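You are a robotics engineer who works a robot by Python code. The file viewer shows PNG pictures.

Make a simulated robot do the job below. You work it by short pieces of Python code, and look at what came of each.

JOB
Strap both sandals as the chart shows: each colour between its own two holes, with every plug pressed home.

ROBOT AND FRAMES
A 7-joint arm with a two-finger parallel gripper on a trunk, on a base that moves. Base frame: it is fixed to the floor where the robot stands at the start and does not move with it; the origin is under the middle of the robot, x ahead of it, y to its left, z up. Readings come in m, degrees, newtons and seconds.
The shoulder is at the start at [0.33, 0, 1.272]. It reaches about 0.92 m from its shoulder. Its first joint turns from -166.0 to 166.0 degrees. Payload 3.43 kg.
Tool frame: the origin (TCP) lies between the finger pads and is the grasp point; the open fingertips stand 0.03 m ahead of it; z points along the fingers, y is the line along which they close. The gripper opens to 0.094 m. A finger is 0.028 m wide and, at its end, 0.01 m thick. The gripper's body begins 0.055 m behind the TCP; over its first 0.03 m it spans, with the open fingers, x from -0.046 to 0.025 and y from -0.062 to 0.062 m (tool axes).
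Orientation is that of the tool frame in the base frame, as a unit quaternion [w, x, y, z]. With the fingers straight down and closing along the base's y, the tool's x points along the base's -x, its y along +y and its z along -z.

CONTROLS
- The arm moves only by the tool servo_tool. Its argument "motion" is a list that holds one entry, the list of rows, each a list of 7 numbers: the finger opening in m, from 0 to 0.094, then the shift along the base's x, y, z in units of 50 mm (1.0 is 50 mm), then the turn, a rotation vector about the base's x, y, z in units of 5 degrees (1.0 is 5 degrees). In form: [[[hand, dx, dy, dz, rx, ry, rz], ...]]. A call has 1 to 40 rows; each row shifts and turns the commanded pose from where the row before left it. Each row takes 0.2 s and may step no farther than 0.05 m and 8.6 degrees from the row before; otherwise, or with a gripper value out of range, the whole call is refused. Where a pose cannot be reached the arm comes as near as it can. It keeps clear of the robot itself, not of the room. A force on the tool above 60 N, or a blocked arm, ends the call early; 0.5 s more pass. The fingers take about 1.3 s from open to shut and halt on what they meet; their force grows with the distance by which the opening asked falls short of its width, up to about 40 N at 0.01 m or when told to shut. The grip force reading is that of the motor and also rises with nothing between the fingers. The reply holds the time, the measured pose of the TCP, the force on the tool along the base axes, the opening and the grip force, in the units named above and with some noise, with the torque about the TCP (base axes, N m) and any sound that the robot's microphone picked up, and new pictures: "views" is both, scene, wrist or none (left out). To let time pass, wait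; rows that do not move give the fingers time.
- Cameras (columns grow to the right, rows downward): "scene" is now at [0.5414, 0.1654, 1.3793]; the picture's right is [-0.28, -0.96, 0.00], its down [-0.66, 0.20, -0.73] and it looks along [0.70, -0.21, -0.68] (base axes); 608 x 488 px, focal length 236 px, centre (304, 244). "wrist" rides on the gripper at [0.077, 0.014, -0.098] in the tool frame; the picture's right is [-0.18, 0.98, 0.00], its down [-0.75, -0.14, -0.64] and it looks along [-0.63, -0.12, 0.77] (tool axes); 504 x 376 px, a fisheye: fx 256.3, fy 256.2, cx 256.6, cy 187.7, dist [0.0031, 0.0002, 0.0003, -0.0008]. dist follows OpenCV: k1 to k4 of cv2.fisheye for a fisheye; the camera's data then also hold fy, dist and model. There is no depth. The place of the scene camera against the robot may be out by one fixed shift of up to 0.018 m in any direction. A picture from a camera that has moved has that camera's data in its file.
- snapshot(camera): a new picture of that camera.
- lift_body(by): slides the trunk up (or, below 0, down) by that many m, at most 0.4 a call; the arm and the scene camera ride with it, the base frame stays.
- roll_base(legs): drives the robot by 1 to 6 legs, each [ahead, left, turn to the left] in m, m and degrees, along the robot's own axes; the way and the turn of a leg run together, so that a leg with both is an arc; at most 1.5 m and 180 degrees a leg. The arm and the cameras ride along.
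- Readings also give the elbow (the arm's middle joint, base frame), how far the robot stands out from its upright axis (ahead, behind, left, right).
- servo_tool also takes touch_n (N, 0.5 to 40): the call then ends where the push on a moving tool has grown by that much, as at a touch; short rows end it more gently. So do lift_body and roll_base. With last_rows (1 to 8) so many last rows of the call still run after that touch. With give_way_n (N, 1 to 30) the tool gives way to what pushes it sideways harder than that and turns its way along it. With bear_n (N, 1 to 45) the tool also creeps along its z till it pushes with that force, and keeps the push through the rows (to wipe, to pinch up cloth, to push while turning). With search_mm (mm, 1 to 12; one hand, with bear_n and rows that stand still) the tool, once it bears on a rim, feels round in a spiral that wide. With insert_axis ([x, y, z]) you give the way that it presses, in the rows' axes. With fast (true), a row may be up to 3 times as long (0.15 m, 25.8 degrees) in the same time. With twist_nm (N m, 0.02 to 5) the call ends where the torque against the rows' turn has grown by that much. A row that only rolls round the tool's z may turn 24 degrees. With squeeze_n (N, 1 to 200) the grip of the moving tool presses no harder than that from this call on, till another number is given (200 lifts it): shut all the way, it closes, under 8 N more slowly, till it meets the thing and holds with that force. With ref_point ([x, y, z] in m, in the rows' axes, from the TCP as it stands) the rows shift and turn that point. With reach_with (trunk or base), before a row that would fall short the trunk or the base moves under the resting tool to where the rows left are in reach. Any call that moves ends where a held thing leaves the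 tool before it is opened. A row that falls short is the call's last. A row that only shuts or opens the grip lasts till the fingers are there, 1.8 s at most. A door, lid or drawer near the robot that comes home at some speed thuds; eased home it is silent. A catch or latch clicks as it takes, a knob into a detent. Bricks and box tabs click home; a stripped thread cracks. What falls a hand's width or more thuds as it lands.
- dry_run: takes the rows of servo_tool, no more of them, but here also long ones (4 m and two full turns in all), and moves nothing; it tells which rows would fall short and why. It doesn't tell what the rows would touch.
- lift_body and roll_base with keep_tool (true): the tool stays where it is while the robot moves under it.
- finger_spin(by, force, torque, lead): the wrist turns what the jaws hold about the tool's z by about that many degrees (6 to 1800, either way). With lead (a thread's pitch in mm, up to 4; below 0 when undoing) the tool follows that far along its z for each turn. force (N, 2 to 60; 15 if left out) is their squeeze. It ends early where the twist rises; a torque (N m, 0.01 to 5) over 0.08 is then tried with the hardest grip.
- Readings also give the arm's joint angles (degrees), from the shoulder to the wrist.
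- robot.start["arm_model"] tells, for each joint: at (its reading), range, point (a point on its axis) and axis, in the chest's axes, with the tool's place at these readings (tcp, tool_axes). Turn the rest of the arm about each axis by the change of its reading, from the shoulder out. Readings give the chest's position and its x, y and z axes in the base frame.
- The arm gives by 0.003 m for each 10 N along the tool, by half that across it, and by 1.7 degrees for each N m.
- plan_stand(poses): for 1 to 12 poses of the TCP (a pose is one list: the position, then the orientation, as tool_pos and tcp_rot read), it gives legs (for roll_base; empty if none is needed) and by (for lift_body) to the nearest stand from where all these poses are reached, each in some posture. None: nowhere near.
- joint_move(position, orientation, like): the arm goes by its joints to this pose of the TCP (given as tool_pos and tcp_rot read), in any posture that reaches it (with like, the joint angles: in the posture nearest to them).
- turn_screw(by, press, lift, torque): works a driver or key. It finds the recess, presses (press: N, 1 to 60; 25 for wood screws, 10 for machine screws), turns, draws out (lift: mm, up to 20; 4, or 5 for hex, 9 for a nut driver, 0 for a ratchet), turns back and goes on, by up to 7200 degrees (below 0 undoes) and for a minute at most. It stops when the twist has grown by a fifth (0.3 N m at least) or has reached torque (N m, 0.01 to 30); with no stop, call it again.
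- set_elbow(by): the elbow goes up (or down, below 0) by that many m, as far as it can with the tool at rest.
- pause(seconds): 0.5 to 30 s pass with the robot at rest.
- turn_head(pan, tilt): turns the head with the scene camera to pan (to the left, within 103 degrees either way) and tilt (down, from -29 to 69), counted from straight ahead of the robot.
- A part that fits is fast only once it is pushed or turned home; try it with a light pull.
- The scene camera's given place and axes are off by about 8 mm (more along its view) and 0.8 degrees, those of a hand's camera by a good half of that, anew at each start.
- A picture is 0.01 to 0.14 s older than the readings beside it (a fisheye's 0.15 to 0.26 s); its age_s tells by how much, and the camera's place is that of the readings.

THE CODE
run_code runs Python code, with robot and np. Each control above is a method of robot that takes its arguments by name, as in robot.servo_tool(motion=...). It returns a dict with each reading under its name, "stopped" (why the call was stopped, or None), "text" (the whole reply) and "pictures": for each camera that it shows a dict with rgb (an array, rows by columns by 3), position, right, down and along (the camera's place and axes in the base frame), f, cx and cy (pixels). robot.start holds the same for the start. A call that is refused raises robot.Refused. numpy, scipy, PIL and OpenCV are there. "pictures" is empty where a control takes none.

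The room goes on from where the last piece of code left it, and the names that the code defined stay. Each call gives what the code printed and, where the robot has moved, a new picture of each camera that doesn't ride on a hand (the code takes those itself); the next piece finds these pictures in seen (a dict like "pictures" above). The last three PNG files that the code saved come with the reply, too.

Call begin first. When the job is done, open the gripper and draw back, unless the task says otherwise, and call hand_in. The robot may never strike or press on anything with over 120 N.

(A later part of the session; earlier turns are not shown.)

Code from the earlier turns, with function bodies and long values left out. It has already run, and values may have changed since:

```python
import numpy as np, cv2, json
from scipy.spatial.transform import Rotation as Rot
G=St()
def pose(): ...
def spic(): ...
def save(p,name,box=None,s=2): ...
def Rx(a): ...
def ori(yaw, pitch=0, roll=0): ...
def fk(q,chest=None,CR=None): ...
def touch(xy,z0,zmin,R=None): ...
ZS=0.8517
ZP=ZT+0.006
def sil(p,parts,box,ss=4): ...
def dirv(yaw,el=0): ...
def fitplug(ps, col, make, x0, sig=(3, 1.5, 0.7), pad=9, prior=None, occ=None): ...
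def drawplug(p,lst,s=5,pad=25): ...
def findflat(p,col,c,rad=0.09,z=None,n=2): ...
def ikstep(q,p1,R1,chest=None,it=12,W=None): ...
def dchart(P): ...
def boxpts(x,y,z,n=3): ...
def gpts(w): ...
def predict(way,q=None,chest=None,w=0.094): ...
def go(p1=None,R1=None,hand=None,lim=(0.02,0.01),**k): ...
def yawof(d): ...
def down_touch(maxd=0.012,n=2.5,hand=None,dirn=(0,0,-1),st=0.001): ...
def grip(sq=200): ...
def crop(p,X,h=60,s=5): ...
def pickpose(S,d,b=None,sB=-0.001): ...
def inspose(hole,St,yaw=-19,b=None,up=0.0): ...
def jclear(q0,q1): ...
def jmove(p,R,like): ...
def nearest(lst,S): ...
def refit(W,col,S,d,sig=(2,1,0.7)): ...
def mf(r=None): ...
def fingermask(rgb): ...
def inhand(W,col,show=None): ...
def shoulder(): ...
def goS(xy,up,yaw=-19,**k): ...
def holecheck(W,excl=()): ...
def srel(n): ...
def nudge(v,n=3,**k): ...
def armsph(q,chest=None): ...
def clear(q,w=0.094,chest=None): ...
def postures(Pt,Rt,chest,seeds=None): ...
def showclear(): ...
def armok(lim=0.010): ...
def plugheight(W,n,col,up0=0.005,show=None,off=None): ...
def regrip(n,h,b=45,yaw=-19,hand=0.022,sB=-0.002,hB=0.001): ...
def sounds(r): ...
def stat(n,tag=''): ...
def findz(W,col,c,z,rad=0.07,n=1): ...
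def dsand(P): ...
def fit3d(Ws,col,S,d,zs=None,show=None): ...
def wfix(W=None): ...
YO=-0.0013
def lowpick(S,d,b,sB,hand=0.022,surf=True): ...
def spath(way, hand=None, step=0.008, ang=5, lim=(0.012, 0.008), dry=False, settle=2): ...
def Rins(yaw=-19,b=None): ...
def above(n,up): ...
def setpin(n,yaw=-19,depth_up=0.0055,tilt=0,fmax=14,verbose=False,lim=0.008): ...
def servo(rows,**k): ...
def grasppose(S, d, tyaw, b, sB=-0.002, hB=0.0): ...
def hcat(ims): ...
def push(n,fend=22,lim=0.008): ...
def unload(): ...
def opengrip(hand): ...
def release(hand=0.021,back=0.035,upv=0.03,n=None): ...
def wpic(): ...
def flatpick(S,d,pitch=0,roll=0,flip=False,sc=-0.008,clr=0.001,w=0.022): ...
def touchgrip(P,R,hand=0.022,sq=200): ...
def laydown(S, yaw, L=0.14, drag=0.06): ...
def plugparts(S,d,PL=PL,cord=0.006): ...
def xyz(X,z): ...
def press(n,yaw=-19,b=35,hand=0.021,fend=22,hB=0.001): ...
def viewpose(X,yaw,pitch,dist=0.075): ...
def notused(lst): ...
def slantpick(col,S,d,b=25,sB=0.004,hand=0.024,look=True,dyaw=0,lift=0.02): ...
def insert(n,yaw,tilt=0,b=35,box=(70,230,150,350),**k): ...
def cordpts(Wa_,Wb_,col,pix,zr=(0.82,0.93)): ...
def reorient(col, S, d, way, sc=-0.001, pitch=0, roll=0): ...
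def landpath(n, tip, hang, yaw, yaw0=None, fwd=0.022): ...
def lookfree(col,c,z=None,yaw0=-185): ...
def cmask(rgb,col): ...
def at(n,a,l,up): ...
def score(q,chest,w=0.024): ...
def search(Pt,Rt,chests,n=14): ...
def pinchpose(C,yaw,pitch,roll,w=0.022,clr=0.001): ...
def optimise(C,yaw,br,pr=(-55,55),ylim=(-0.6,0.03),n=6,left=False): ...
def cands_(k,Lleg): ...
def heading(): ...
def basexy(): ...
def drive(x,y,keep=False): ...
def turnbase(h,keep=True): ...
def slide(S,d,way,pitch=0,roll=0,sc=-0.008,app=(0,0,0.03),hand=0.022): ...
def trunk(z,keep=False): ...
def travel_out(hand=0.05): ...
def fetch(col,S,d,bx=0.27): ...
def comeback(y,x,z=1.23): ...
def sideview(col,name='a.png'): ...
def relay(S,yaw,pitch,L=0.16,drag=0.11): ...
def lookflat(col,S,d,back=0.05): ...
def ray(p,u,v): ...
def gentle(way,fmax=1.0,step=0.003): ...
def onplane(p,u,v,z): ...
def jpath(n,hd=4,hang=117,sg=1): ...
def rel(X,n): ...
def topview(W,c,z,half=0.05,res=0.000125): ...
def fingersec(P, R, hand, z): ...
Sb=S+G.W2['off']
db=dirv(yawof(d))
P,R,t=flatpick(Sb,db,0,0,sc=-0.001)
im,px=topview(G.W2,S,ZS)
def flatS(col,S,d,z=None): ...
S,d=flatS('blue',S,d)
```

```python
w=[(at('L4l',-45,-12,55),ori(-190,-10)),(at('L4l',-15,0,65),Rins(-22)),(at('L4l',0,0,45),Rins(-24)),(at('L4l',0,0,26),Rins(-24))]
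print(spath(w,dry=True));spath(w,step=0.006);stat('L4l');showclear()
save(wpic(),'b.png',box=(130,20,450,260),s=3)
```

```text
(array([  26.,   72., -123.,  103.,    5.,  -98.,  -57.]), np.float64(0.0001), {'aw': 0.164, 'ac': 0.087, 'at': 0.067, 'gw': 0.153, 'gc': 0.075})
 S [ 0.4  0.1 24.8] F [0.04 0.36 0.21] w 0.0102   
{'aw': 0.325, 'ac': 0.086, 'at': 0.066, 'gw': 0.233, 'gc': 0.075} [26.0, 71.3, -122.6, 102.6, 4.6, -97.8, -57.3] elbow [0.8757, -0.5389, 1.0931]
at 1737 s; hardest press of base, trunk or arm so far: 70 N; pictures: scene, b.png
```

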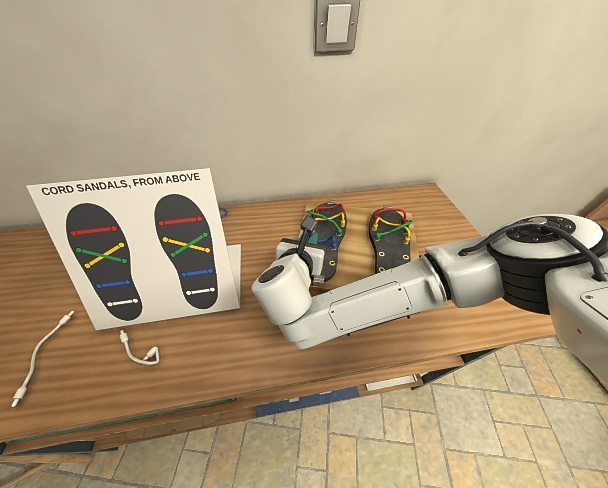

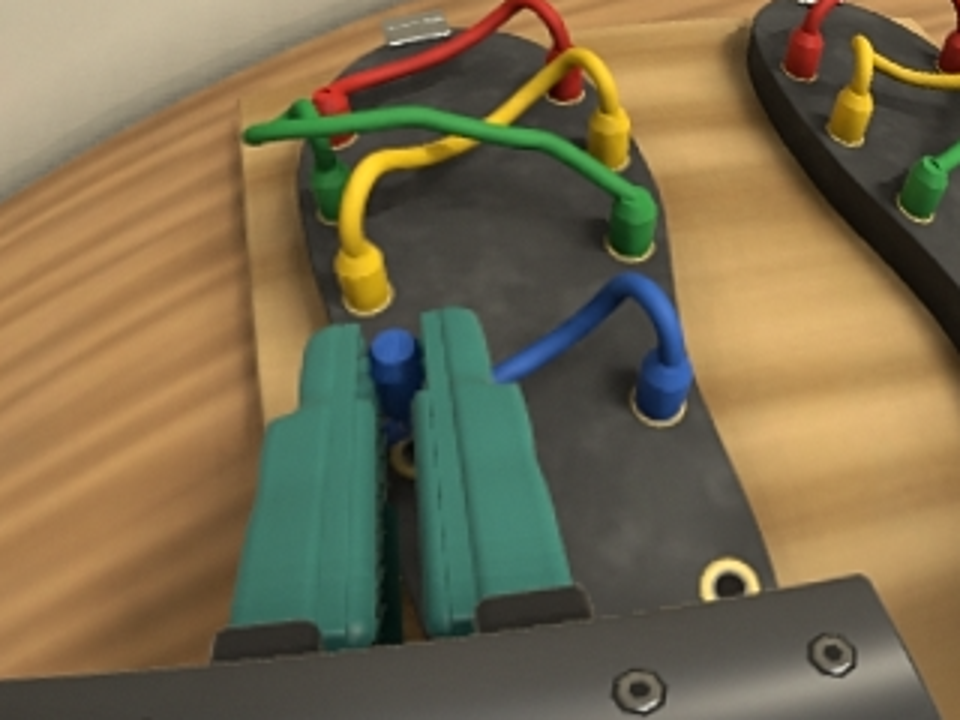

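```python
w=[(at('L4l',-10,0,60),Rins(-22)),(at('L4l',-40,0,65),ori(-200,-10)),(at('L4l',-65,0,50),ori(-200,28))]
print(spath(w,dry=True));spath(w,step=0.006);print(mf())
print(gentle([(at('L4l',-92,0,40),ori(-203,30))],0.8,0.003),srel('L4l'),mf())
A=spic();save(crop(A,above('L5l',0.02),35,9),'a.png',s=1);save(wpic(),'b.png',box=(130,0,450,260),s=3)
```

```text
(array([  21.,   74.,  -80.,   70.,   98., -103., -109.]), np.float64(0.0001), {'aw': 0.14, 'ac': 0.089, 'at': 0.072, 'gw': 0.144, 'gc': 0.076})
[-0.09 -0.19 -0.31]
True [-91.3366  -0.3919  39.1533] [-0.32 -0.02  0.  ]
at 1752 s; hardest press of base, trunk or arm so far: 70 N; pictures: scene, a.png, b.png
```

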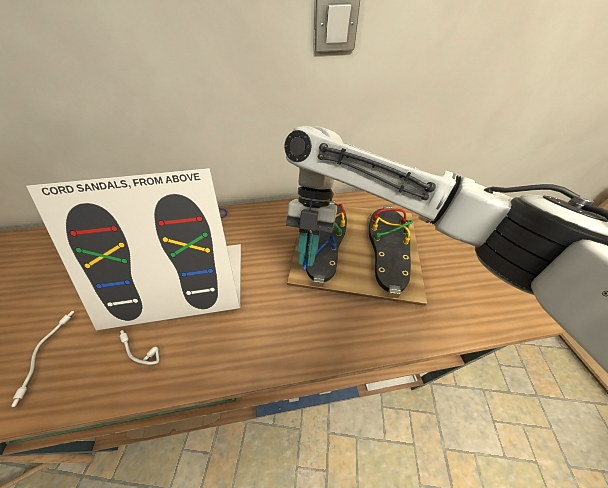

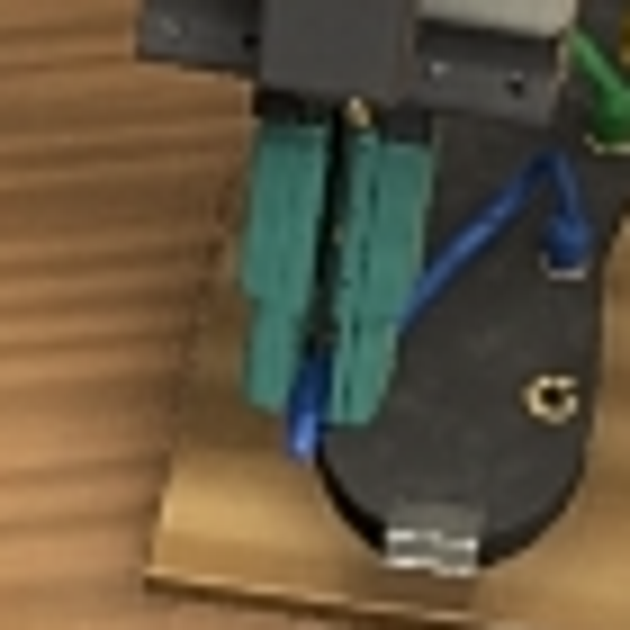

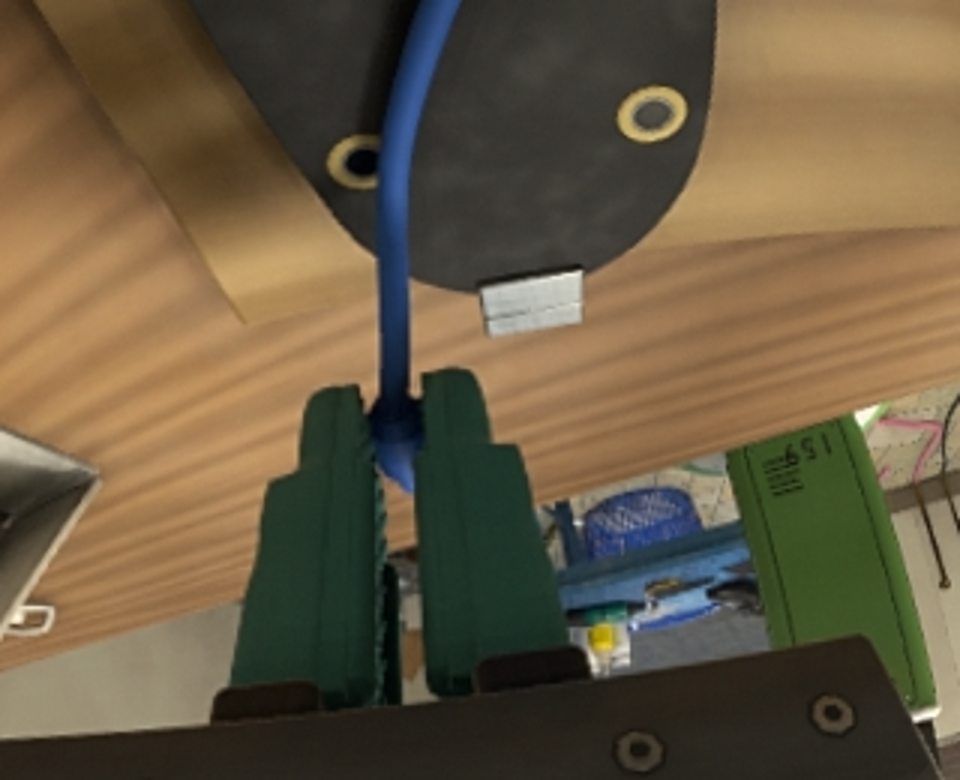

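```python
print(gentle([(at('L4l',-108,0,36),ori(-206,28))],0.7,0.002),srel('L4l'),mf())
w=[(at('L4l',-70,-3,75),ori(-204,32)),(at('L4l',-30,-5,98),ori(-204,32)),(at('L4l',8,-5,98),ori(-204,25))]
print(spath(w,dry=True));spath(w,step=0.005);print(mf())
A=spic();a=crop(A,above('L4l',0.04),35,6);b=wpic()['rgb'][0:260,130:450]
w=[(at('L4l',8,-3,72),ori(-204,5)),(at('L4l',0,0,48),ori(-204,-25))]
spath(w,step=0.005);A=spic();a2=crop(A,above('L4l',0.04),35,6)
save(hcat([a,a2]),'a.png',s=1.5);save(hcat([b,wpic()['rgb'][0:260,130:450]]),'b.png',s=2.2)
```

```text
True [-108.0052   -0.6581   35.0043] [-0.23 -0.4   0.06]
(array([  13.,   81.,  -78.,   47.,   97., -106., -119.]), np.float64(0.0002), {'aw': 0.087, 'ac': 0.125, 'at': 0.133, 'gw': 0.086, 'gc': 0.106})
[ 0.06  0.25 -0.16]
at 1770 s; hardest press of base, trunk or arm so far: 70 N; pictures: scene, a.png, b.png
```

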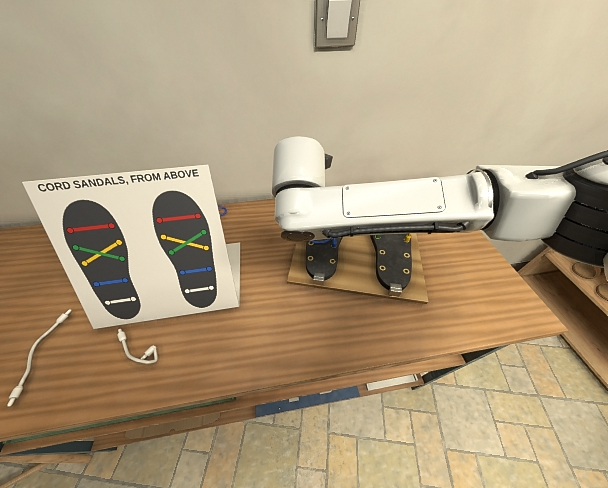

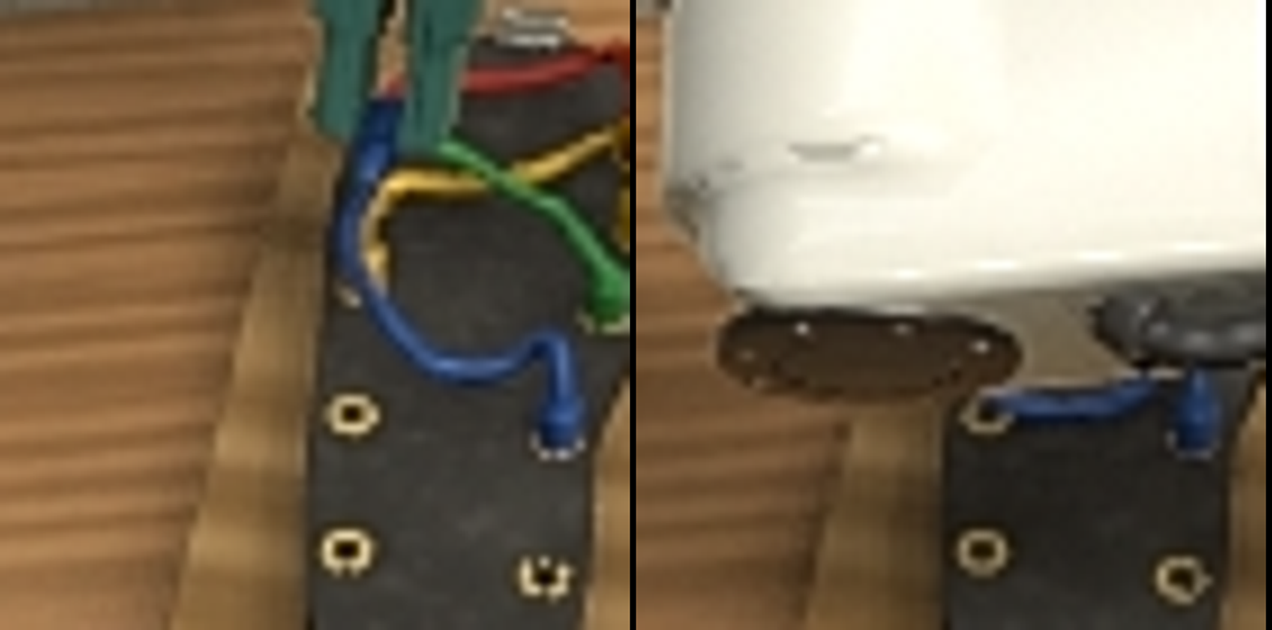

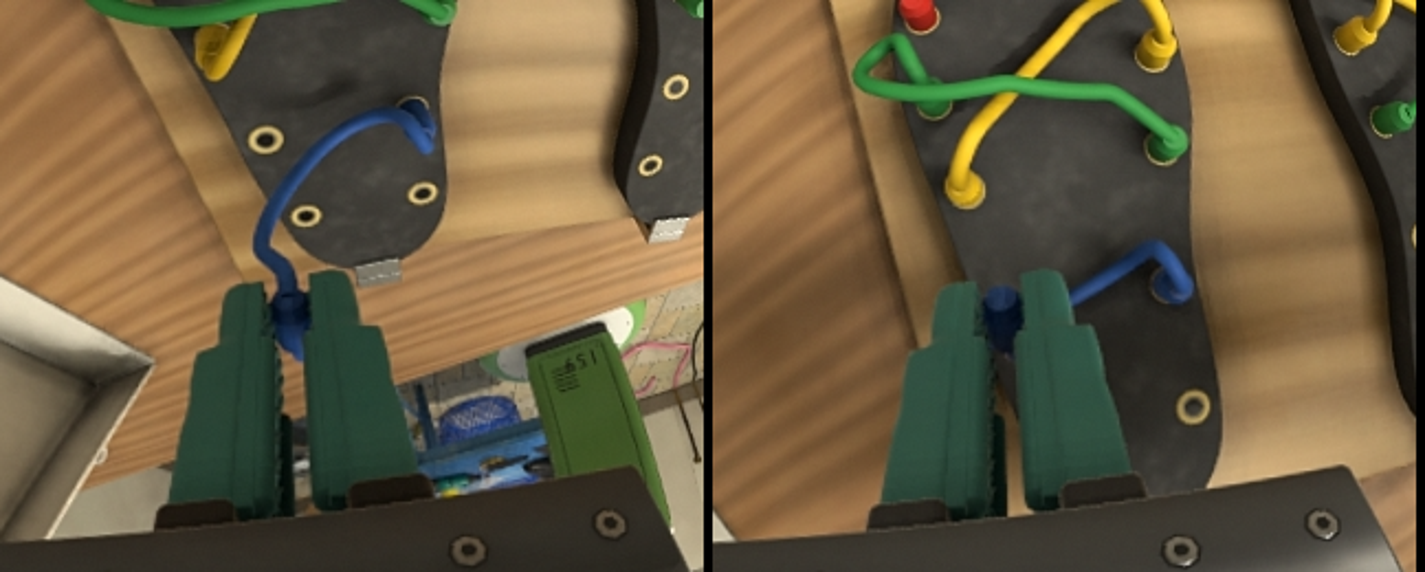

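```python
w=[(at('L4l',20,-10,62),ori(-204,-30)),(at('L4l',42,-15,58),ori(-204,-35)),(at('L4l',34,-15,45),ori(-204,-40)),(at('L4l',18,-10,30),ori(-204,-45)),(at('L4l',-8,0,22),ori(-204,-55)),(at('L4l',0,0,24),Rins(-24))]
print(spath(w,dry=True));ims=[]
for i,x in enumerate(w):
    spath([x],step=0.005)
    if i in (1,3,5): ims.append(wpic()['rgb'][40:240,170:400]);print(mf())
save(hcat(ims),'b.png',s=2.2)
```

```text
(array([  25.,   75., -125.,  104.,    8.,  -98.,  -54.]), np.float64(0.0002), {'aw': 0.244, 'ac': 0.086, 'at': 0.065, 'gw': 0.191, 'gc': 0.075})
[ 0.01 -0.47  0.29]
[-0.06 -0.22  0.23]
[ 0.2   0.04 -0.11]
at 1780 s; hardest press of base, trunk or arm so far: 70 N; pictures: scene, b.png
```

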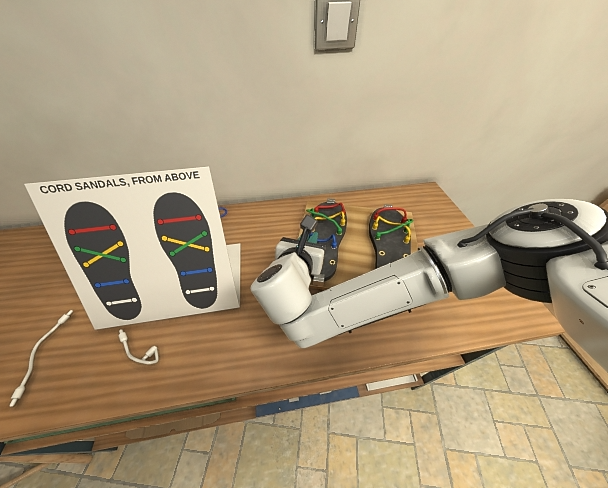

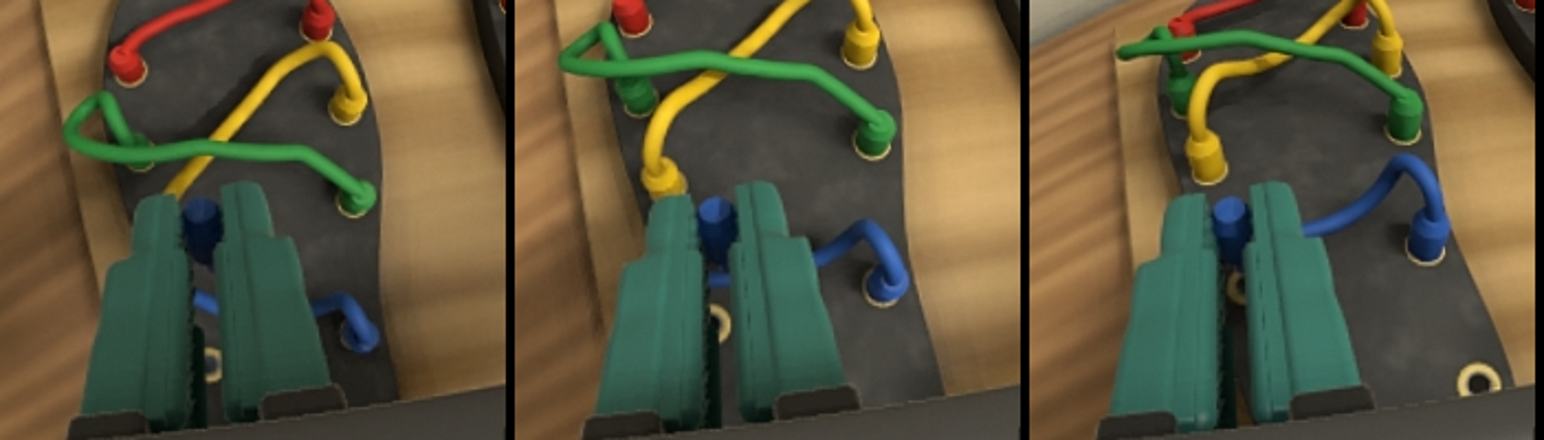

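```python
ok=insert('L4l',-24,depth_up=0.006);print(ok)
W=wpic();save(W,'b.png',box=(130,40,450,290),s=3)
```

```text
rings 2 [0.1288 0.6282 0.    ] [0.0034 0.1527 0.    ]
15.2/0 13.2/0 12.0/0 10.7/3 8.8/4 8.1/4 7.6/3 6.6/4 6.2/7 6.7/9 6.6/10 6.7/16
set S [-0.   0.7  6.7] F [ 0.04  1.13 15.71] w 0.0103   
{'aw': 0.326, 'ac': 0.082, 'at': 0.048, 'gw': 0.233, 'gc': 0.073} [24.0, 73.0, -126.5, 100.8, 6.2, -96.3, -52.6] elbow [0.8838, -0.531, 1.0946]
5.9/5 5.9/7 7.5/9 7.1/11 2.0/9 SNAP 2.6/9 2.6/13 2.6/15 2.5/16 2.5/20 2.5/23
pressed S [ 1.7 -0.6  2.5] F [-2.52  0.26 22.93] w 0.0107   
snap True
opened S [ 2.  -0.5  2.2] F [-0.05 -0.22  0.06] w 0.0204   
!! go: err 0.0057 0.68 None
True
at 1817 s; hardest press of base, trunk or arm so far: 70 N; pictures: scene, a.png, b.png
```

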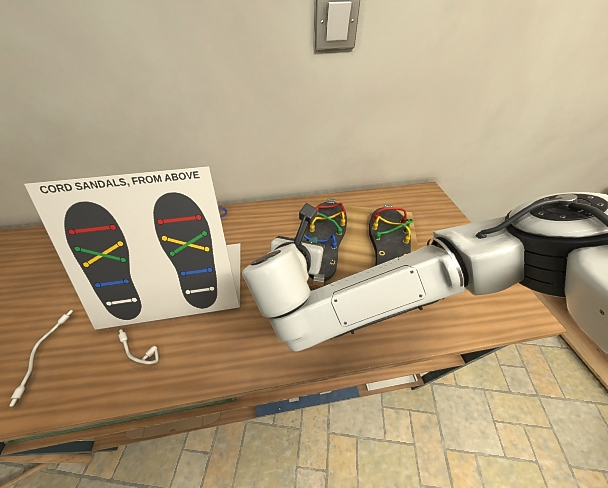

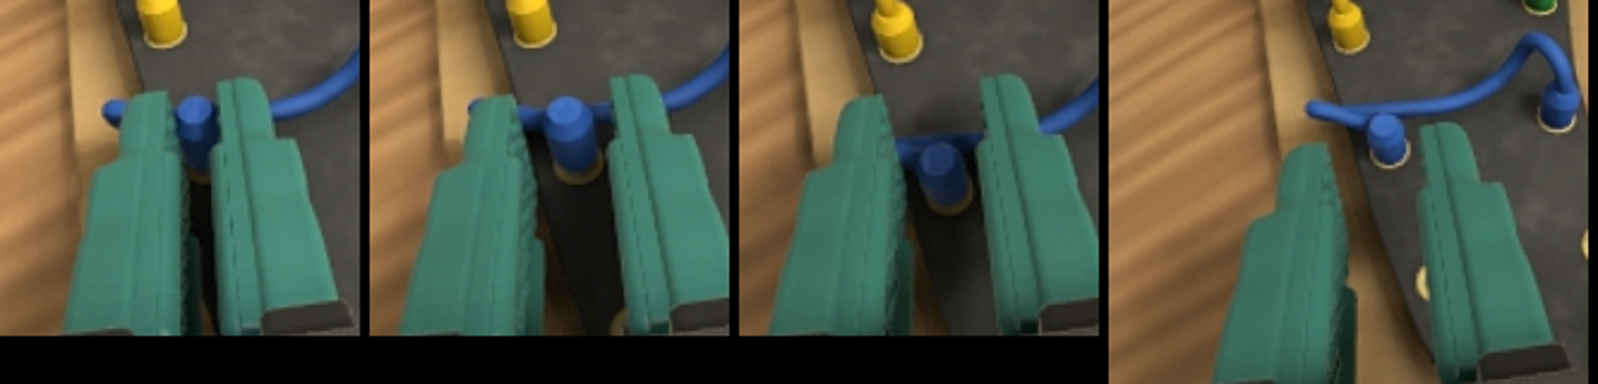

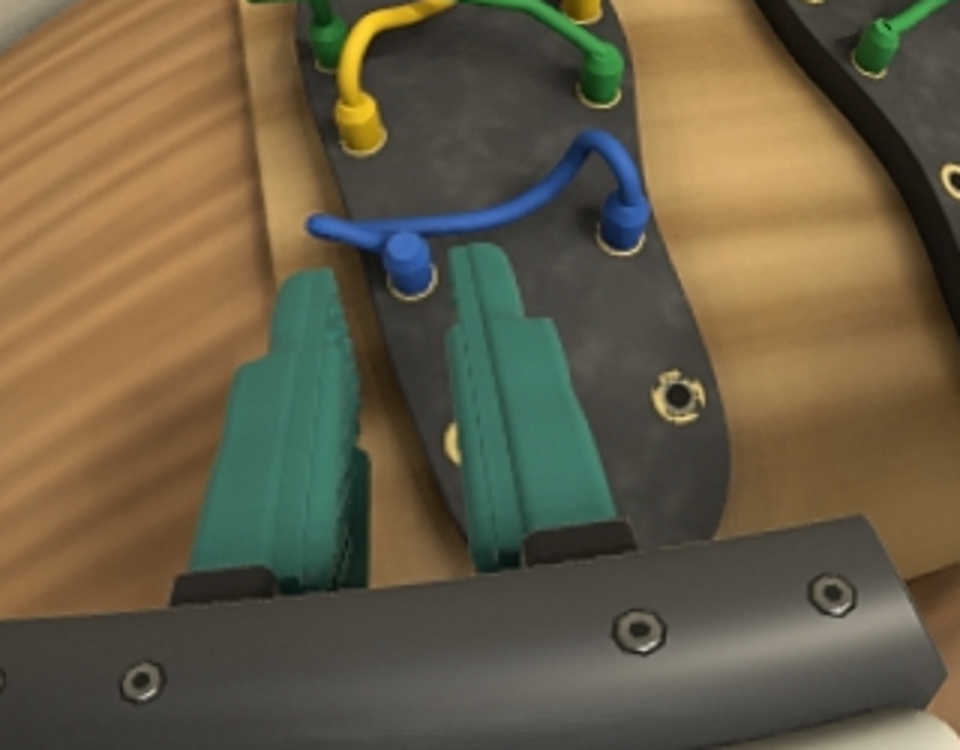

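```python
showclear();print(G.last['text'][-600:])
go(pose()[0]+[0,0,0.05],hand=0.065,quiet=True)
X=at('L4l',5,-15,10)
go(*viewpose(X,-200,-15,0.095),quiet=True);Wa=wpic()
go(*viewpose(X,-200,15,0.11),quiet=True);Wb=wpic();showclear()
save(hcat([crop(Wa,X,70,5),crop(Wb,X,70,5)]),'a.png',s=1)
```

```text
{'aw': 0.343, 'ac': 0.096, 'at': 0.107, 'gw': 0.259, 'gc': 0.077} [27.1, 75.2, -118.5, 112.1, 16.7, -99.4, -58.2] elbow [0.8811, -0.5494, 1.1106]
]
mean force: [0.08, -0.1, 0.19]
wrist_torque: [-0.01, 0.03, 0.02]
gripper_width: 0.0204
grip_force: 0.1
joint angles: [27.1, 75.2, -118.5, 112.1, 16.7, -99.4, -58.2]
elbow: [0.8811, -0.5494, 1.1106]
joints allow a turn about the tool's z of: [290.0, -140.0]
trunk travel left (down, up): [-0.421, 0.189]
robot x, y, heading: [0.2191, -0.4166, 0.2]
stands out: [0.91, 0.45, 0.336, 0.328]
chest position: [0.5514, -0.4168, 1.2266]
chest axes: [[1.0, 0.006, -0.0002], [-0.006, 1.0, 0.0], [0.0002, 0.0, 1.0]]
head pan, tilt: [-10.0, 50.0]
hardest press of base, trunk or arm so far: 70 N
stops so far: 1
{'aw': 0.095, 'ac': 0.148, 'at': 0.188, 'gw': 0.076, 'gc': 0.165} [15.6, 81.8, -82.1, 52.8, 91.8, -99.1, -122.1] elbow [0.919, -0.4796, 1.1772]
at 1823 s; hardest press of base, trunk or arm so far: 70 N; pictures: scene, a.png
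```

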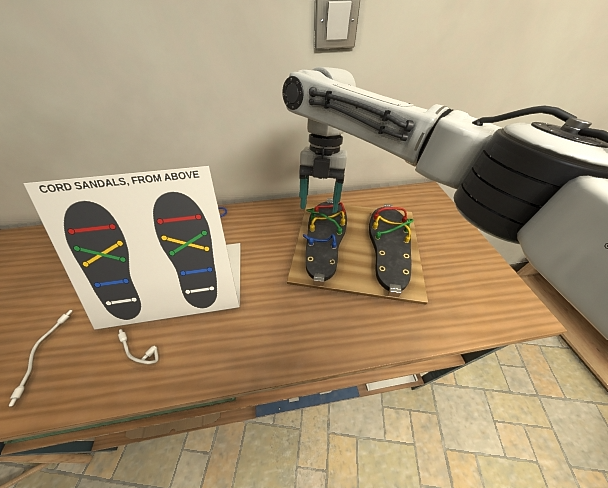

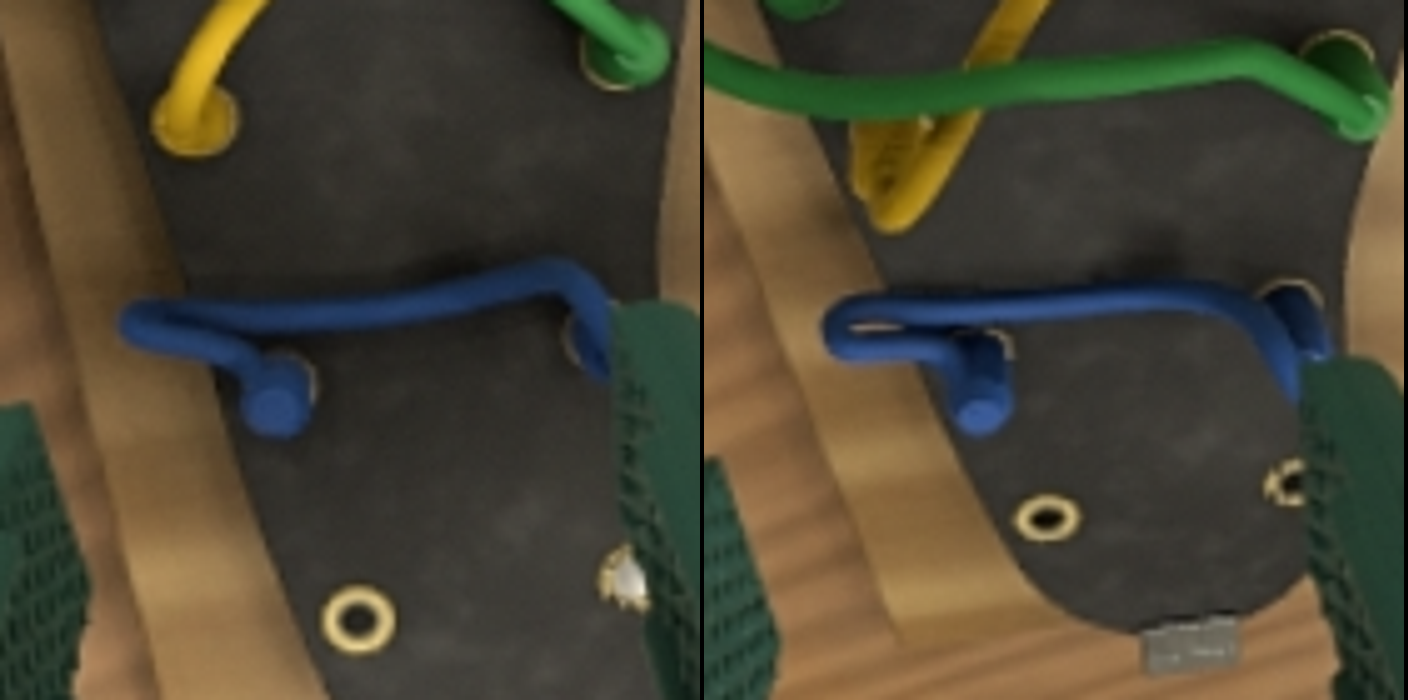

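```python
C=np.array([1.318,-0.009,ZP])
q0=np.array(G.last['joint angles'])
for ch in [(0.73,-0.42,1.23),(0.73,-0.42,1.33),(0.73,-0.33,1.33),(0.70,-0.25,1.38)]:
    ch=np.array(ch)
    qs,e=ikstep(q0,np.array([1.22,-0.33,1.0]),ori(-200,0).as_matrix(),ch,it=60)
    for yaw,pitch,roll in [(-272,25,-7),(-272,33,-7),(-285,33,-7),(-285,25,-10),(-100,-45,7),(-105,-35,7)]:
        P,R=pinchpose(C,yaw,pitch,roll)
        Pa=P+[-0.02,-0.17,0.06]
        q,e,m=predict([(Pa,R),(P+[0,0,0.03],R),(P,R)],q=qs,chest=ch,w=0.022)
        print(ch,(yaw,pitch,roll),q,e,m)
```

```text
[ 0.73 -0.42  1.23] (-272, 25, -7) [  -4.   78. -104.   65.   85.  -47.  -16.] 0.0 {'aw': -0.07, 'ac': -0.008, 'at': 0.11, 'gw': -0.079, 'gc': 0.05}
[ 0.73 -0.42  1.23] (-272, 33, -7) [   1.   76. -103.   69.   85.  -40.  -17.] 0.0 {'aw': -0.072, 'ac': 0.006, 'at': 0.101, 'gw': -0.08, 'gc': 0.052}
[ 0.73 -0.42  1.23] (-285, 33, -7) [   2.   75. -106.   74.   67.  -39.   11.] 0.0 {'aw': -0.072, 'ac': -0.006, 'at': 0.101, 'gw': -0.08, 'gc': 0.037}
[ 0.73 -0.42  1.23] (-285, 25, -10) [  -3.   78. -107.   71.   68.  -47.   12.] 0.0 {'aw': -0.07, 'ac': -0.026, 'at': 0.109, 'gw': -0.08, 'gc': 0.033}
[ 0.73 -0.42  1.23] (-100, -45, 7) [   5.   81. -119.   76.   72.  -15. -169.] 0.0001 {'aw': -0.062, 'ac': 0.026, 'at': 0.084, 'gw': -0.082, 'gc': 0.046}
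[ 0.73 -0.42  1.23] (-105, -35, 7) [   2.   78. -111.   75.   69.  -33. -166.] 0.0001 {'aw': -0.063, 'ac': -0.002, 'at': 0.099, 'gw': -0.083, 'gc': 0.039}
[ 0.73 -0.42  1.33] (-272, 25, -7) [-12.  66. -97.  44.  85. -43. -30.] 0.0002 {'aw': -0.066, 'ac': -0.025, 'at': 0.11, 'gw': -0.077, 'gc': 0.05}
[ 0.73 -0.42  1.33] (-272, 33, -7) [ -7.  64. -96.  50.  85. -37. -32.] 0.0001 {'aw': -0.068, 'ac': -0.006, 'at': 0.101, 'gw': -0.078, 'gc': 0.052}
[ 0.73 -0.42  1.33] (-285, 33, -7) [  -4.   63. -100.   57.   65.  -35.   -1.] 0.0001 {'aw': -0.067, 'ac': -0.017, 'at': 0.101, 'gw': -0.078, 'gc': 0.037}
[ 0.73 -0.42  1.33] (-285, 25, -10) [  -9.   65. -101.   54.   64.  -42.    3.] 0.0001 {'aw': -0.066, 'ac': -0.036, 'at': 0.109, 'gw': -0.078, 'gc': 0.033}
[ 0.73 -0.42  1.33] (-100, -45, 7) [ -11.   79. -146.   59.   84.    9. -161.] 0.0002 {'aw': -0.058, 'ac': 0.015, 'at': 0.084, 'gw': -0.08, 'gc': 0.046}
[ 0.73 -0.42  1.33] (-105, -35, 7) [  -6.   73. -121.   59.   77.  -20. -172.] 0.0001 {'aw': -0.059, 'ac': -0.009, 'at': 0.099, 'gw': -0.081, 'gc': 0.039}
[ 0.73 -0.33  1.33] (-272, 25, -7) [   6.   66. -102.   65.   76.  -44.  -24.] 0.0 {'aw': -0.073, 'ac': -0.016, 'at': 0.11, 'gw': -0.085, 'gc': 0.05}
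[ 0.73 -0.33  1.33] (-272, 33, -7) [  10.   64. -101.   67.   79.  -38.  -29.] 0.0 {'aw': -0.074, 'ac': -0.006, 'at': 0.101, 'gw': -0.086, 'gc': 0.052}
[ 0.73 -0.33  1.33] (-285, 33, -7) [  12.   61. -102.   72.   60.  -38.   -2.] 0.0 {'aw': -0.075, 'ac': -0.018, 'at': 0.101, 'gw': -0.087, 'gc': 0.037}
[ 0.73 -0.33  1.33] (-285, 25, -10) [   8.   63. -103.   71.   56.  -45.    3.] 0.0 {'aw': -0.073, 'ac': -0.034, 'at': 0.109, 'gw': -0.086, 'gc': 0.033}
[ 0.73 -0.33  1.33] (-100, -45, 7) [   8.   77. -135.   72.   74.    2. -171.] 0.0002 {'aw': -0.067, 'ac': 0.017, 'at': 0.084, 'gw': -0.089, 'gc': 0.046}
[ 0.73 -0.33  1.33] (-105, -35, 7) [   9.   74. -124.   73.   66.  -19. -166.] 0.0001 {'aw': -0.067, 'ac': -0.007, 'at': 0.099, 'gw': -0.089, 'gc': 0.039}
[ 0.7  -0.25  1.38] (-272, 25, -7) [  8.  58. -92.  52.  78. -47. -45.] 0.0001 {'aw': 0.047, 'ac': -0.039, 'at': 0.11, 'gw': 0.034, 'gc': 0.05}
[ 0.7  -0.25  1.38] (-272, 33, -7) [ 11.  57. -89.  52.  86. -43. -54.] 0.0001 {'aw': 0.049, 'ac': -0.029, 'at': 0.101, 'gw': 0.034, 'gc': 0.052}
[ 0.7  -0.25  1.38] (-285, 33, -7) [ 16.  53. -92.  61.  67. -39. -27.] 0.0001 {'aw': 0.068, 'ac': -0.041, 'at': 0.101, 'gw': 0.04, 'gc': 0.037}
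[ 0.7  -0.25  1.38] (-285, 25, -10) [ 13.  54. -92.  61.  57. -45. -17.] 0.0 {'aw': 0.07, 'ac': -0.05, 'at': 0.109, 'gw': 0.041, 'gc': 0.033}
[ 0.7  -0.25  1.38] (-100, -45, 7) [  11.   67. -141.   46.   25.   23. -127.] 0.0163 {'aw': 0.064, 'ac': 0.041, 'at': 0.084, 'gw': 0.038, 'gc': 0.046}
[ 0.7  -0.25  1.38] (-105, -35, 7) [   7.   77. -142.   66.   81.   -1. -172.] 0.0171 {'aw': 0.072, 'ac': -0.035, 'at': 0.1, 'gw': 0.043, 'gc': 0.031}
at 1823 s; hardest press of base, trunk or arm so far: 70 N; pictures: none, as the robot has not moved
```

```python
def solve(p,R,ch,q):
    p0,R0,_,_=fk(q,ch);R0=Rot.from_matrix(R0);rv=(R*R0.inv()).as_rotvec()
    for t in np.linspace(0,1,25)[1:]: q,e=ikstep(q,p0+(p-p0)*t,(Rot.from_rotvec(rv*t)*R0).as_matrix(),ch)
    return q,e
out=[]
for ch in [(0.73,-0.42,1.15),(0.73,-0.42,1.23),(0.73,-0.52,1.15),(0.73,-0.52,1.23),(0.78,-0.50,1.2),(0.78,-0.42,1.2),(0.78,-0.56,1.2)]:
    ch=np.array(ch);qs,e=solve(np.array([1.2,-0.36,1.0]),ori(-200,0),ch,q0)
    for C_,lab in ((C,'plug'),(np.array([1.32,-0.05,ZP]),'leg')):
      for yaw,pitch,roll in [(-272,25,-3),(-272,33,-3),(-265,33,0),(-95,-45,5),(-95,-55,5)]:
        P,R=pinchpose(C_,yaw,pitch,roll);Pa=P+[-0.02,-0.17,0.06]
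        qa,ea=solve(Pa,R,ch,qs)
        q,e,m=predict([(P+[0,0,0.03],R),(P,R)],q=qa,chest=ch,w=0.022)
        out.append((min(m['aw'],m['ac'],m['gw'],m['gc']),ch,lab,(yaw,pitch,roll),q,e,m))
out.sort(key=lambda t:-t[0])
for o in [o for o in out if o[2]=='plug' and o[5]<0.002][:14]: print(*o[1:])
print()
for o in [o for o in out if o[2]=='plug' and o[3][1]>0 and o[5]<0.002][:8]: print(*o[1:])
```

```text
[ 0.73 -0.42  1.15] plug (-95, -55, 5) [   0.   98. -141.   81.   73.   16. -152.] 0.0 {'aw': 0.048, 'ac': 0.073, 'at': 0.066, 'gw': 0.033, 'gc': 0.059}
[ 0.73 -0.42  1.23] plug (-95, -55, 5) [  -3.   89. -145.   71.   74.   20. -155.] 0.0 {'aw': 0.048, 'ac': 0.073, 'at': 0.066, 'gw': 0.033, 'gc': 0.059}
[ 0.73 -0.52  1.15] plug (-95, -55, 5) [ -14.   94. -147.   64.   68.   18. -136.] 0.0 {'aw': 0.049, 'ac': 0.073, 'at': 0.062, 'gw': 0.033, 'gc': 0.059}
[ 0.73 -0.52  1.23] plug (-95, -55, 5) [ -17.   82. -146.   49.   60.   22. -131.] 0.0001 {'aw': 0.05, 'ac': 0.073, 'at': 0.059, 'gw': 0.033, 'gc': 0.059}
[ 0.78 -0.5   1.2 ] plug (-95, -55, 5) [   1.   78. -115.   78.   68.   -8. -168.] 0.0001 {'aw': 0.047, 'ac': 0.069, 'at': 0.066, 'gw': 0.033, 'gc': 0.059}
[ 0.78 -0.42  1.2 ] plug (-95, -55, 5) [  13.   79. -117.   88.   65.   -8. -169.] 0.0 {'aw': 0.047, 'ac': 0.068, 'at': 0.066, 'gw': 0.033, 'gc': 0.059}
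[ 0.78 -0.56  1.2 ] plug (-95, -55, 5) [ -13.   85. -127.   67.   88.    1. -171.] 0.0003 {'aw': 0.047, 'ac': 0.065, 'at': 0.066, 'gw': 0.033, 'gc': 0.058}
[ 0.73 -0.42  1.23] plug (-95, -45, 5) [  -5.   90. -147.   67.   45.   15. -124.] 0.0001 {'aw': 0.048, 'ac': 0.068, 'at': 0.084, 'gw': 0.031, 'gc': 0.057}
[ 0.73 -0.52  1.23] plug (-95, -45, 5) [ -19.   80. -147.   36.   22.   26.  -93.] 0.0002 {'aw': 0.051, 'ac': 0.068, 'at': 0.084, 'gw': 0.031, 'gc': 0.057}
[ 0.78 -0.5   1.2 ] plug (-95, -45, 5) [  -4.   85. -120.   77.   81.  -15. -172.] 0.0001 {'aw': 0.045, 'ac': 0.044, 'at': 0.084, 'gw': 0.031, 'gc': 0.057}
[ 0.78 -0.42  1.2 ] plug (-95, -45, 5) [   7.   88. -124.   88.   71.  -11. -164.] 0.0 {'aw': 0.045, 'ac': 0.05, 'at': 0.084, 'gw': 0.031, 'gc': 0.057}
[ 0.78 -0.5   1.2 ] plug (-272, 33, -3) [ -9.  64. -76.  66.  68. -59. -17.] 0.0 {'aw': 0.03, 'ac': 0.025, 'at': 0.1, 'gw': 0.028, 'gc': 0.061}
[ 0.78 -0.42  1.2 ] plug (-272, 33, -3) [  5.  61. -79.  81.  65. -63. -16.] 0.0 {'aw': 0.03, 'ac': 0.025, 'at': 0.091, 'gw': 0.028, 'gc': 0.061}
[ 0.73 -0.42  1.15] plug (-272, 33, -3) [  2.  69. -77.  71.  76. -63. -22.] 0.0 {'aw': 0.03, 'ac': 0.022, 'at': 0.096, 'gw': 0.028, 'gc': 0.061}

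[ 0.78 -0.5   1.2 ] plug (-272, 33, -3) [ -9.  64. -76.  66.  68. -59. -17.] 0.0 {'aw': 0.03, 'ac': 0.025, 'at': 0.1, 'gw': 0.028, 'gc': 0.061}
[ 0.78 -0.42  1.2 ] plug (-272, 33, -3) [  5.  61. -79.  81.  65. -63. -16.] 0.0 {'aw': 0.03, 'ac': 0.025, 'at': 0.091, 'gw': 0.028, 'gc': 0.061}
[ 0.73 -0.42  1.15] plug (-272, 33, -3) [  2.  69. -77.  71.  76. -63. -22.] 0.0 {'aw': 0.03, 'ac': 0.022, 'at': 0.096, 'gw': 0.028, 'gc': 0.061}
[ 0.78 -0.56  1.2 ] plug (-272, 33, -3) [-22.  68. -74.  48.  73. -55. -22.] 0.0001 {'aw': 0.03, 'ac': 0.021, 'at': 0.101, 'gw': 0.028, 'gc': 0.061}
[ 0.78 -0.42  1.2 ] plug (-272, 25, -3) [  1.  64. -81.  78.  66. -68. -14.] 0.0 {'aw': 0.029, 'ac': 0.017, 'at': 0.109, 'gw': 0.028, 'gc': 0.059}
[ 0.78 -0.5   1.2 ] plug (-272, 25, -3) [-14.  68. -78.  60.  69. -64. -16.] 0.0 {'aw': 0.029, 'ac': 0.013, 'at': 0.109, 'gw': 0.028, 'gc': 0.059}
[ 0.73 -0.42  1.23] plug (-272, 33, -3) [ -2.  62. -75.  63.  72. -58. -29.] 0.0 {'aw': 0.031, 'ac': 0.012, 'at': 0.101, 'gw': 0.028, 'gc': 0.061}
[ 0.73 -0.52  1.15] plug (-272, 33, -3) [-19.  74. -73.  45.  80. -59. -29.] 0.0001 {'aw': 0.031, 'ac': 0.012, 'at': 0.101, 'gw': 0.028, 'gc': 0.061}
at 1823 s; hardest press of base, trunk or arm so far: 70 N; pictures: none, as the robot has not moved
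```

```python
go([1.18,-0.36,1.02],ori(-200,-10),hand=0.024,quiet=True)
drive(0.40,-0.43,keep=True);trunk(1.19);showclear();print(pose()[0])
R=ori(-95,-55,5)
for P_,R_ in [([1.20,-0.30,1.04],ori(-170,-35)),([1.23,-0.24,1.03],ori(-135,-50)),([1.26,-0.18,1.0],ori(-110,-55,3)),([1.285,-0.13,0.97],R)]:
    print(predict([(np.array(P_),R_)],w=0.024));go(P_,R_,quiet=True,lim=(0.025,0.02));showclear()
W=wpic();save(W,'b.png',s=2)
```

```text
base [ 0.4055 -0.4288] 0.5 None
{'aw': 0.179, 'ac': 0.169, 'at': 0.215, 'gw': 0.124, 'gc': 0.156} [45.6, 83.8, -88.7, 130.3, 76.4, -97.6, -76.4] elbow [1.0238, -0.6627, 1.1532]
[ 1.185  -0.3571  0.9869]
(array([ 44.,  87., -93., 140.,  51., -88., -94.]), np.float64(0.0), {'aw': 0.19, 'ac': 0.138, 'at': 0.222, 'gw': 0.128, 'gc': 0.115})
{'aw': 0.215, 'ac': 0.139, 'at': 0.249, 'gw': 0.152, 'gc': 0.116} [44.5, 86.9, -92.5, 139.7, 51.3, -88.2, -93.8] elbow [1.0285, -0.6568, 1.1733]
(array([  48.,   81.,  -98.,  133.,   40.,  -55., -127.]), np.float64(0.0), {'aw': 0.182, 'ac': 0.123, 'at': 0.21, 'gw': 0.122, 'gc': 0.085})
{'aw': 0.183, 'ac': 0.123, 'at': 0.213, 'gw': 0.122, 'gc': 0.084} [48.2, 81.2, -97.9, 133.2, 39.9, -55.1, -126.7] elbow [1.01, -0.6697, 1.1315]
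(array([  41.,   85., -104.,  119.,   56.,  -28., -153.]), np.float64(0.0001), {'aw': 0.128, 'ac': 0.103, 'at': 0.185, 'gw': 0.097, 'gc': 0.073})
{'aw': 0.128, 'ac': 0.106, 'at': 0.185, 'gw': 0.097, 'gc': 0.076} [41.5, 85.5, -103.6, 118.9, 56.1, -27.9, -153.6] elbow [1.0405, -0.6391, 1.1546]
(array([  15.,  113., -139.,  104.,   83.,   17., -163.]), np.float64(0.0001), {'aw': 0.078, 'ac': 0.102, 'at': 0.165, 'gw': 0.063, 'gc': 0.077})
{'aw': 0.074, 'ac': 0.108, 'at': 0.159, 'gw': 0.06, 'gc': 0.079} [17.9, 110.4, -135.2, 103.3, 73.1, 13.5, -156.4] elbow [1.0836, -0.509, 1.2923]
at 1836 s; hardest press of base, trunk or arm so far: 70 N; pictures: scene, b.png
```

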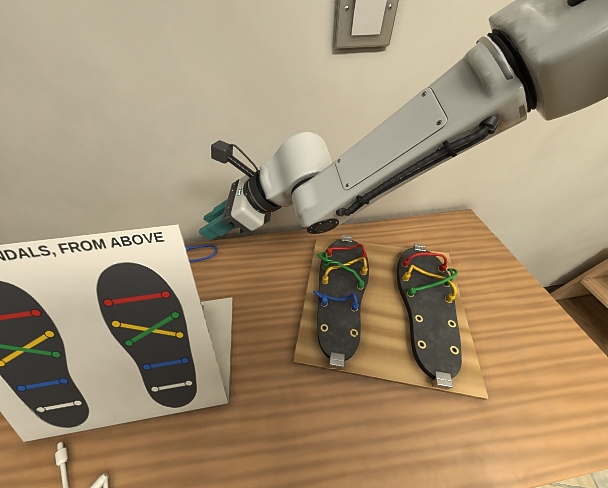

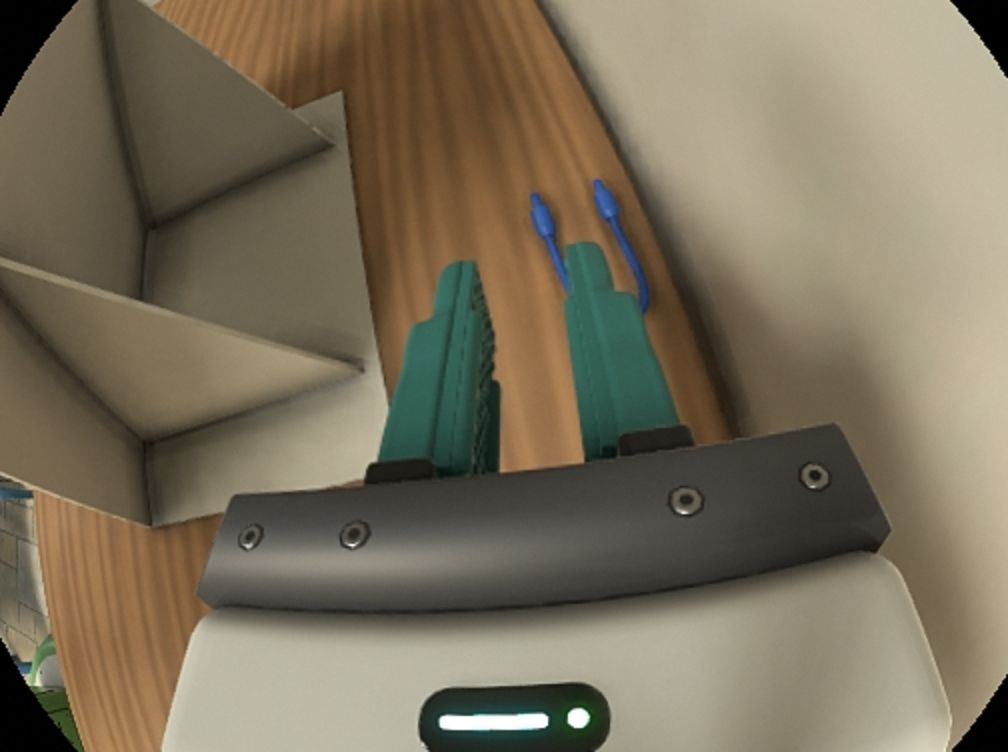

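```python
fp=findflat(W,'blue',np.array([1.335,-0.005]),rad=0.07,n=3);S,d=nearest(fp,np.array([1.318,0,ZP]))
P,R=pinchpose(S-0.008*d,-95,-55,5);print(P)
print(predict([(P+[-0.005,-0.01,0.07],R),(P+[0,0,0.02],R),(P,R)],w=0.024))
go(P+[-0.005,-0.01,0.07],R,hand=0.024,quiet=True,lim=(0.025,0.02));showclear()
go(P+[0,0,0.025],R,hand=0.024,step=0.008,quiet=True,lim=(0.025,0.02));showclear()
W=wpic();S,d=refit(W,'blue',S,d);print(S,yawof(d));save(drawplug(W,[(S,d)],pad=60,s=5),'a.png',s=1)
```

```text
blue [1.3178 0.0009 0.8263] yaw 89.9 sc 0.81 e 0.013
blue [1.3579 0.0007 0.8263] yaw 90.3 sc 0.81 e 0.012
blue [ 1.3178 -0.0162  0.8263] yaw -89.9 sc 0.62 e 0.094
[ 1.3153 -0.0233  0.8509]
(array([   0.,   92., -139.,   78.,   74.,   14., -156.]), np.float64(0.0), {'aw': 0.048, 'ac': 0.064, 'at': 0.066, 'gw': 0.033, 'gc': 0.054})
{'aw': 0.055, 'ac': 0.071, 'at': 0.133, 'gw': 0.039, 'gc': 0.053} [6.2, 97.7, -133.3, 85.4, 60.7, 9.1, -144.6] elbow [1.1063, -0.434, 1.2152]
{'aw': 0.051, 'ac': 0.071, 'at': 0.091, 'gw': 0.035, 'gc': 0.056} [4.1, 91.4, -133.7, 79.0, 58.7, 10.3, -145.6] elbow [1.105, -0.4235, 1.1751]
refit [ 0.3147 -0.9538  0.317 ] e 0.028
[ 1.3181 -0.      0.8263] 90.80406558285198
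at 1840 s; hardest press of base, trunk or arm so far: 70 N; pictures: scene, a.png
```

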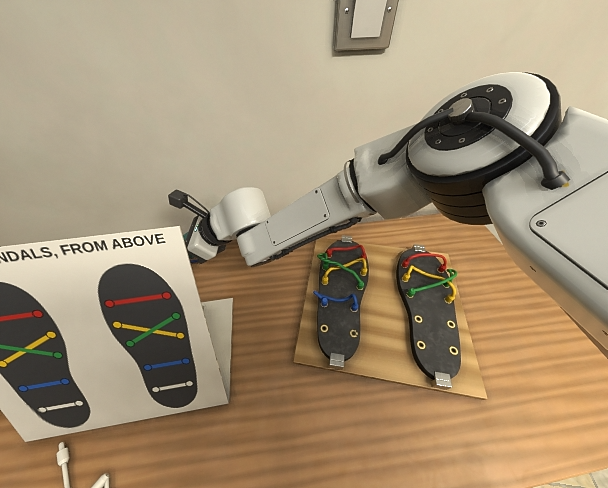

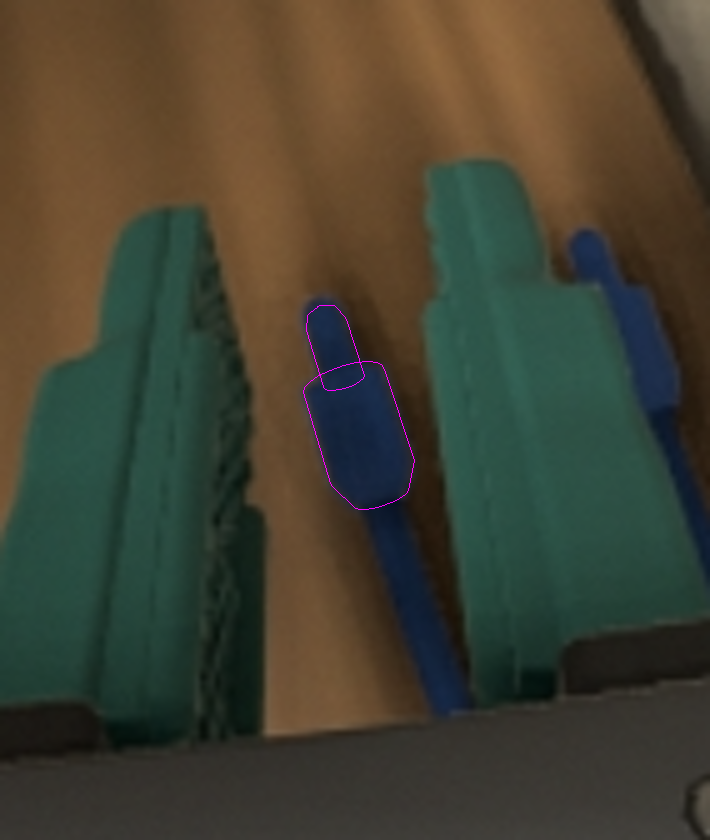

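```python
P,R=pinchpose(S-0.007*d,-93,-55,3)
go(P+[0,0,0.012],R,hand=0.024,step=0.006,quiet=True,lim=(0.025,0.02))
ok=touchgrip(P,R,hand=0.024);showclear();print(ok)
if ok:
    p,R=pose();G.St=R.inv().apply(S-p);G.St[1]=YO;G.dt=R.inv().apply(d);print(G.St,G.dt)
    s=shoulder();R2=ori(-100,-55,3)
    w=[(s+[-0.002,-0.005,0.02],R),(s+[-0.015,-0.04,0.11],R),(s+[-0.03,-0.06,0.2],R2)]
    print(spath(w,dry=True))
    for x in w: spath([x],step=0.008,lim=(0.025,0.02));showclear()
    save(wpic(),'b.png',s=1.5)
```

```text
touch err [-0.4097 -0.5008 -1.0522] [-0.15  0.34 -0.1 ]
w 0.0107
{'aw': 0.035, 'ac': 0.08, 'at': 0.062, 'gw': 0.027, 'gc': 0.066} [0.2, 93.7, -141.7, 73.9, 54.0, 20.2, -136.6] elbow [1.108, -0.4029, 1.1588]
True
[-0.006  -0.0013  0.0323] [ 0.5738 -0.1086  0.8118]
(array([  17.,  119., -128.,  104.,   58.,    9., -130.]), np.float64(0.0002), {'aw': 0.036, 'ac': 0.069, 'at': 0.069, 'gw': 0.028, 'gc': 0.057})
{'aw': 0.035, 'ac': 0.082, 'at': 0.082, 'gw': 0.027, 'gc': 0.066} [1.6, 96.3, -141.0, 76.7, 53.2, 19.7, -135.2] elbow [1.105, -0.4104, 1.177]
{'aw': 0.055, 'ac': 0.091, 'at': 0.14, 'gw': 0.046, 'gc': 0.056} [10.1, 106.0, -136.3, 89.9, 48.1, 17.1, -130.1] elbow [1.0974, -0.4622, 1.2512]
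{'aw': 0.086, 'ac': 0.07, 'at': 0.22, 'gw': 0.063, 'gc': 0.059} [17.7, 115.9, -127.8, 101.7, 48.5, 8.4, -122.2] elbow [1.0714, -0.5007, 1.3144]
at 1857 s; hardest press of base, trunk or arm so far: 70 N; pictures: scene, b.png
```

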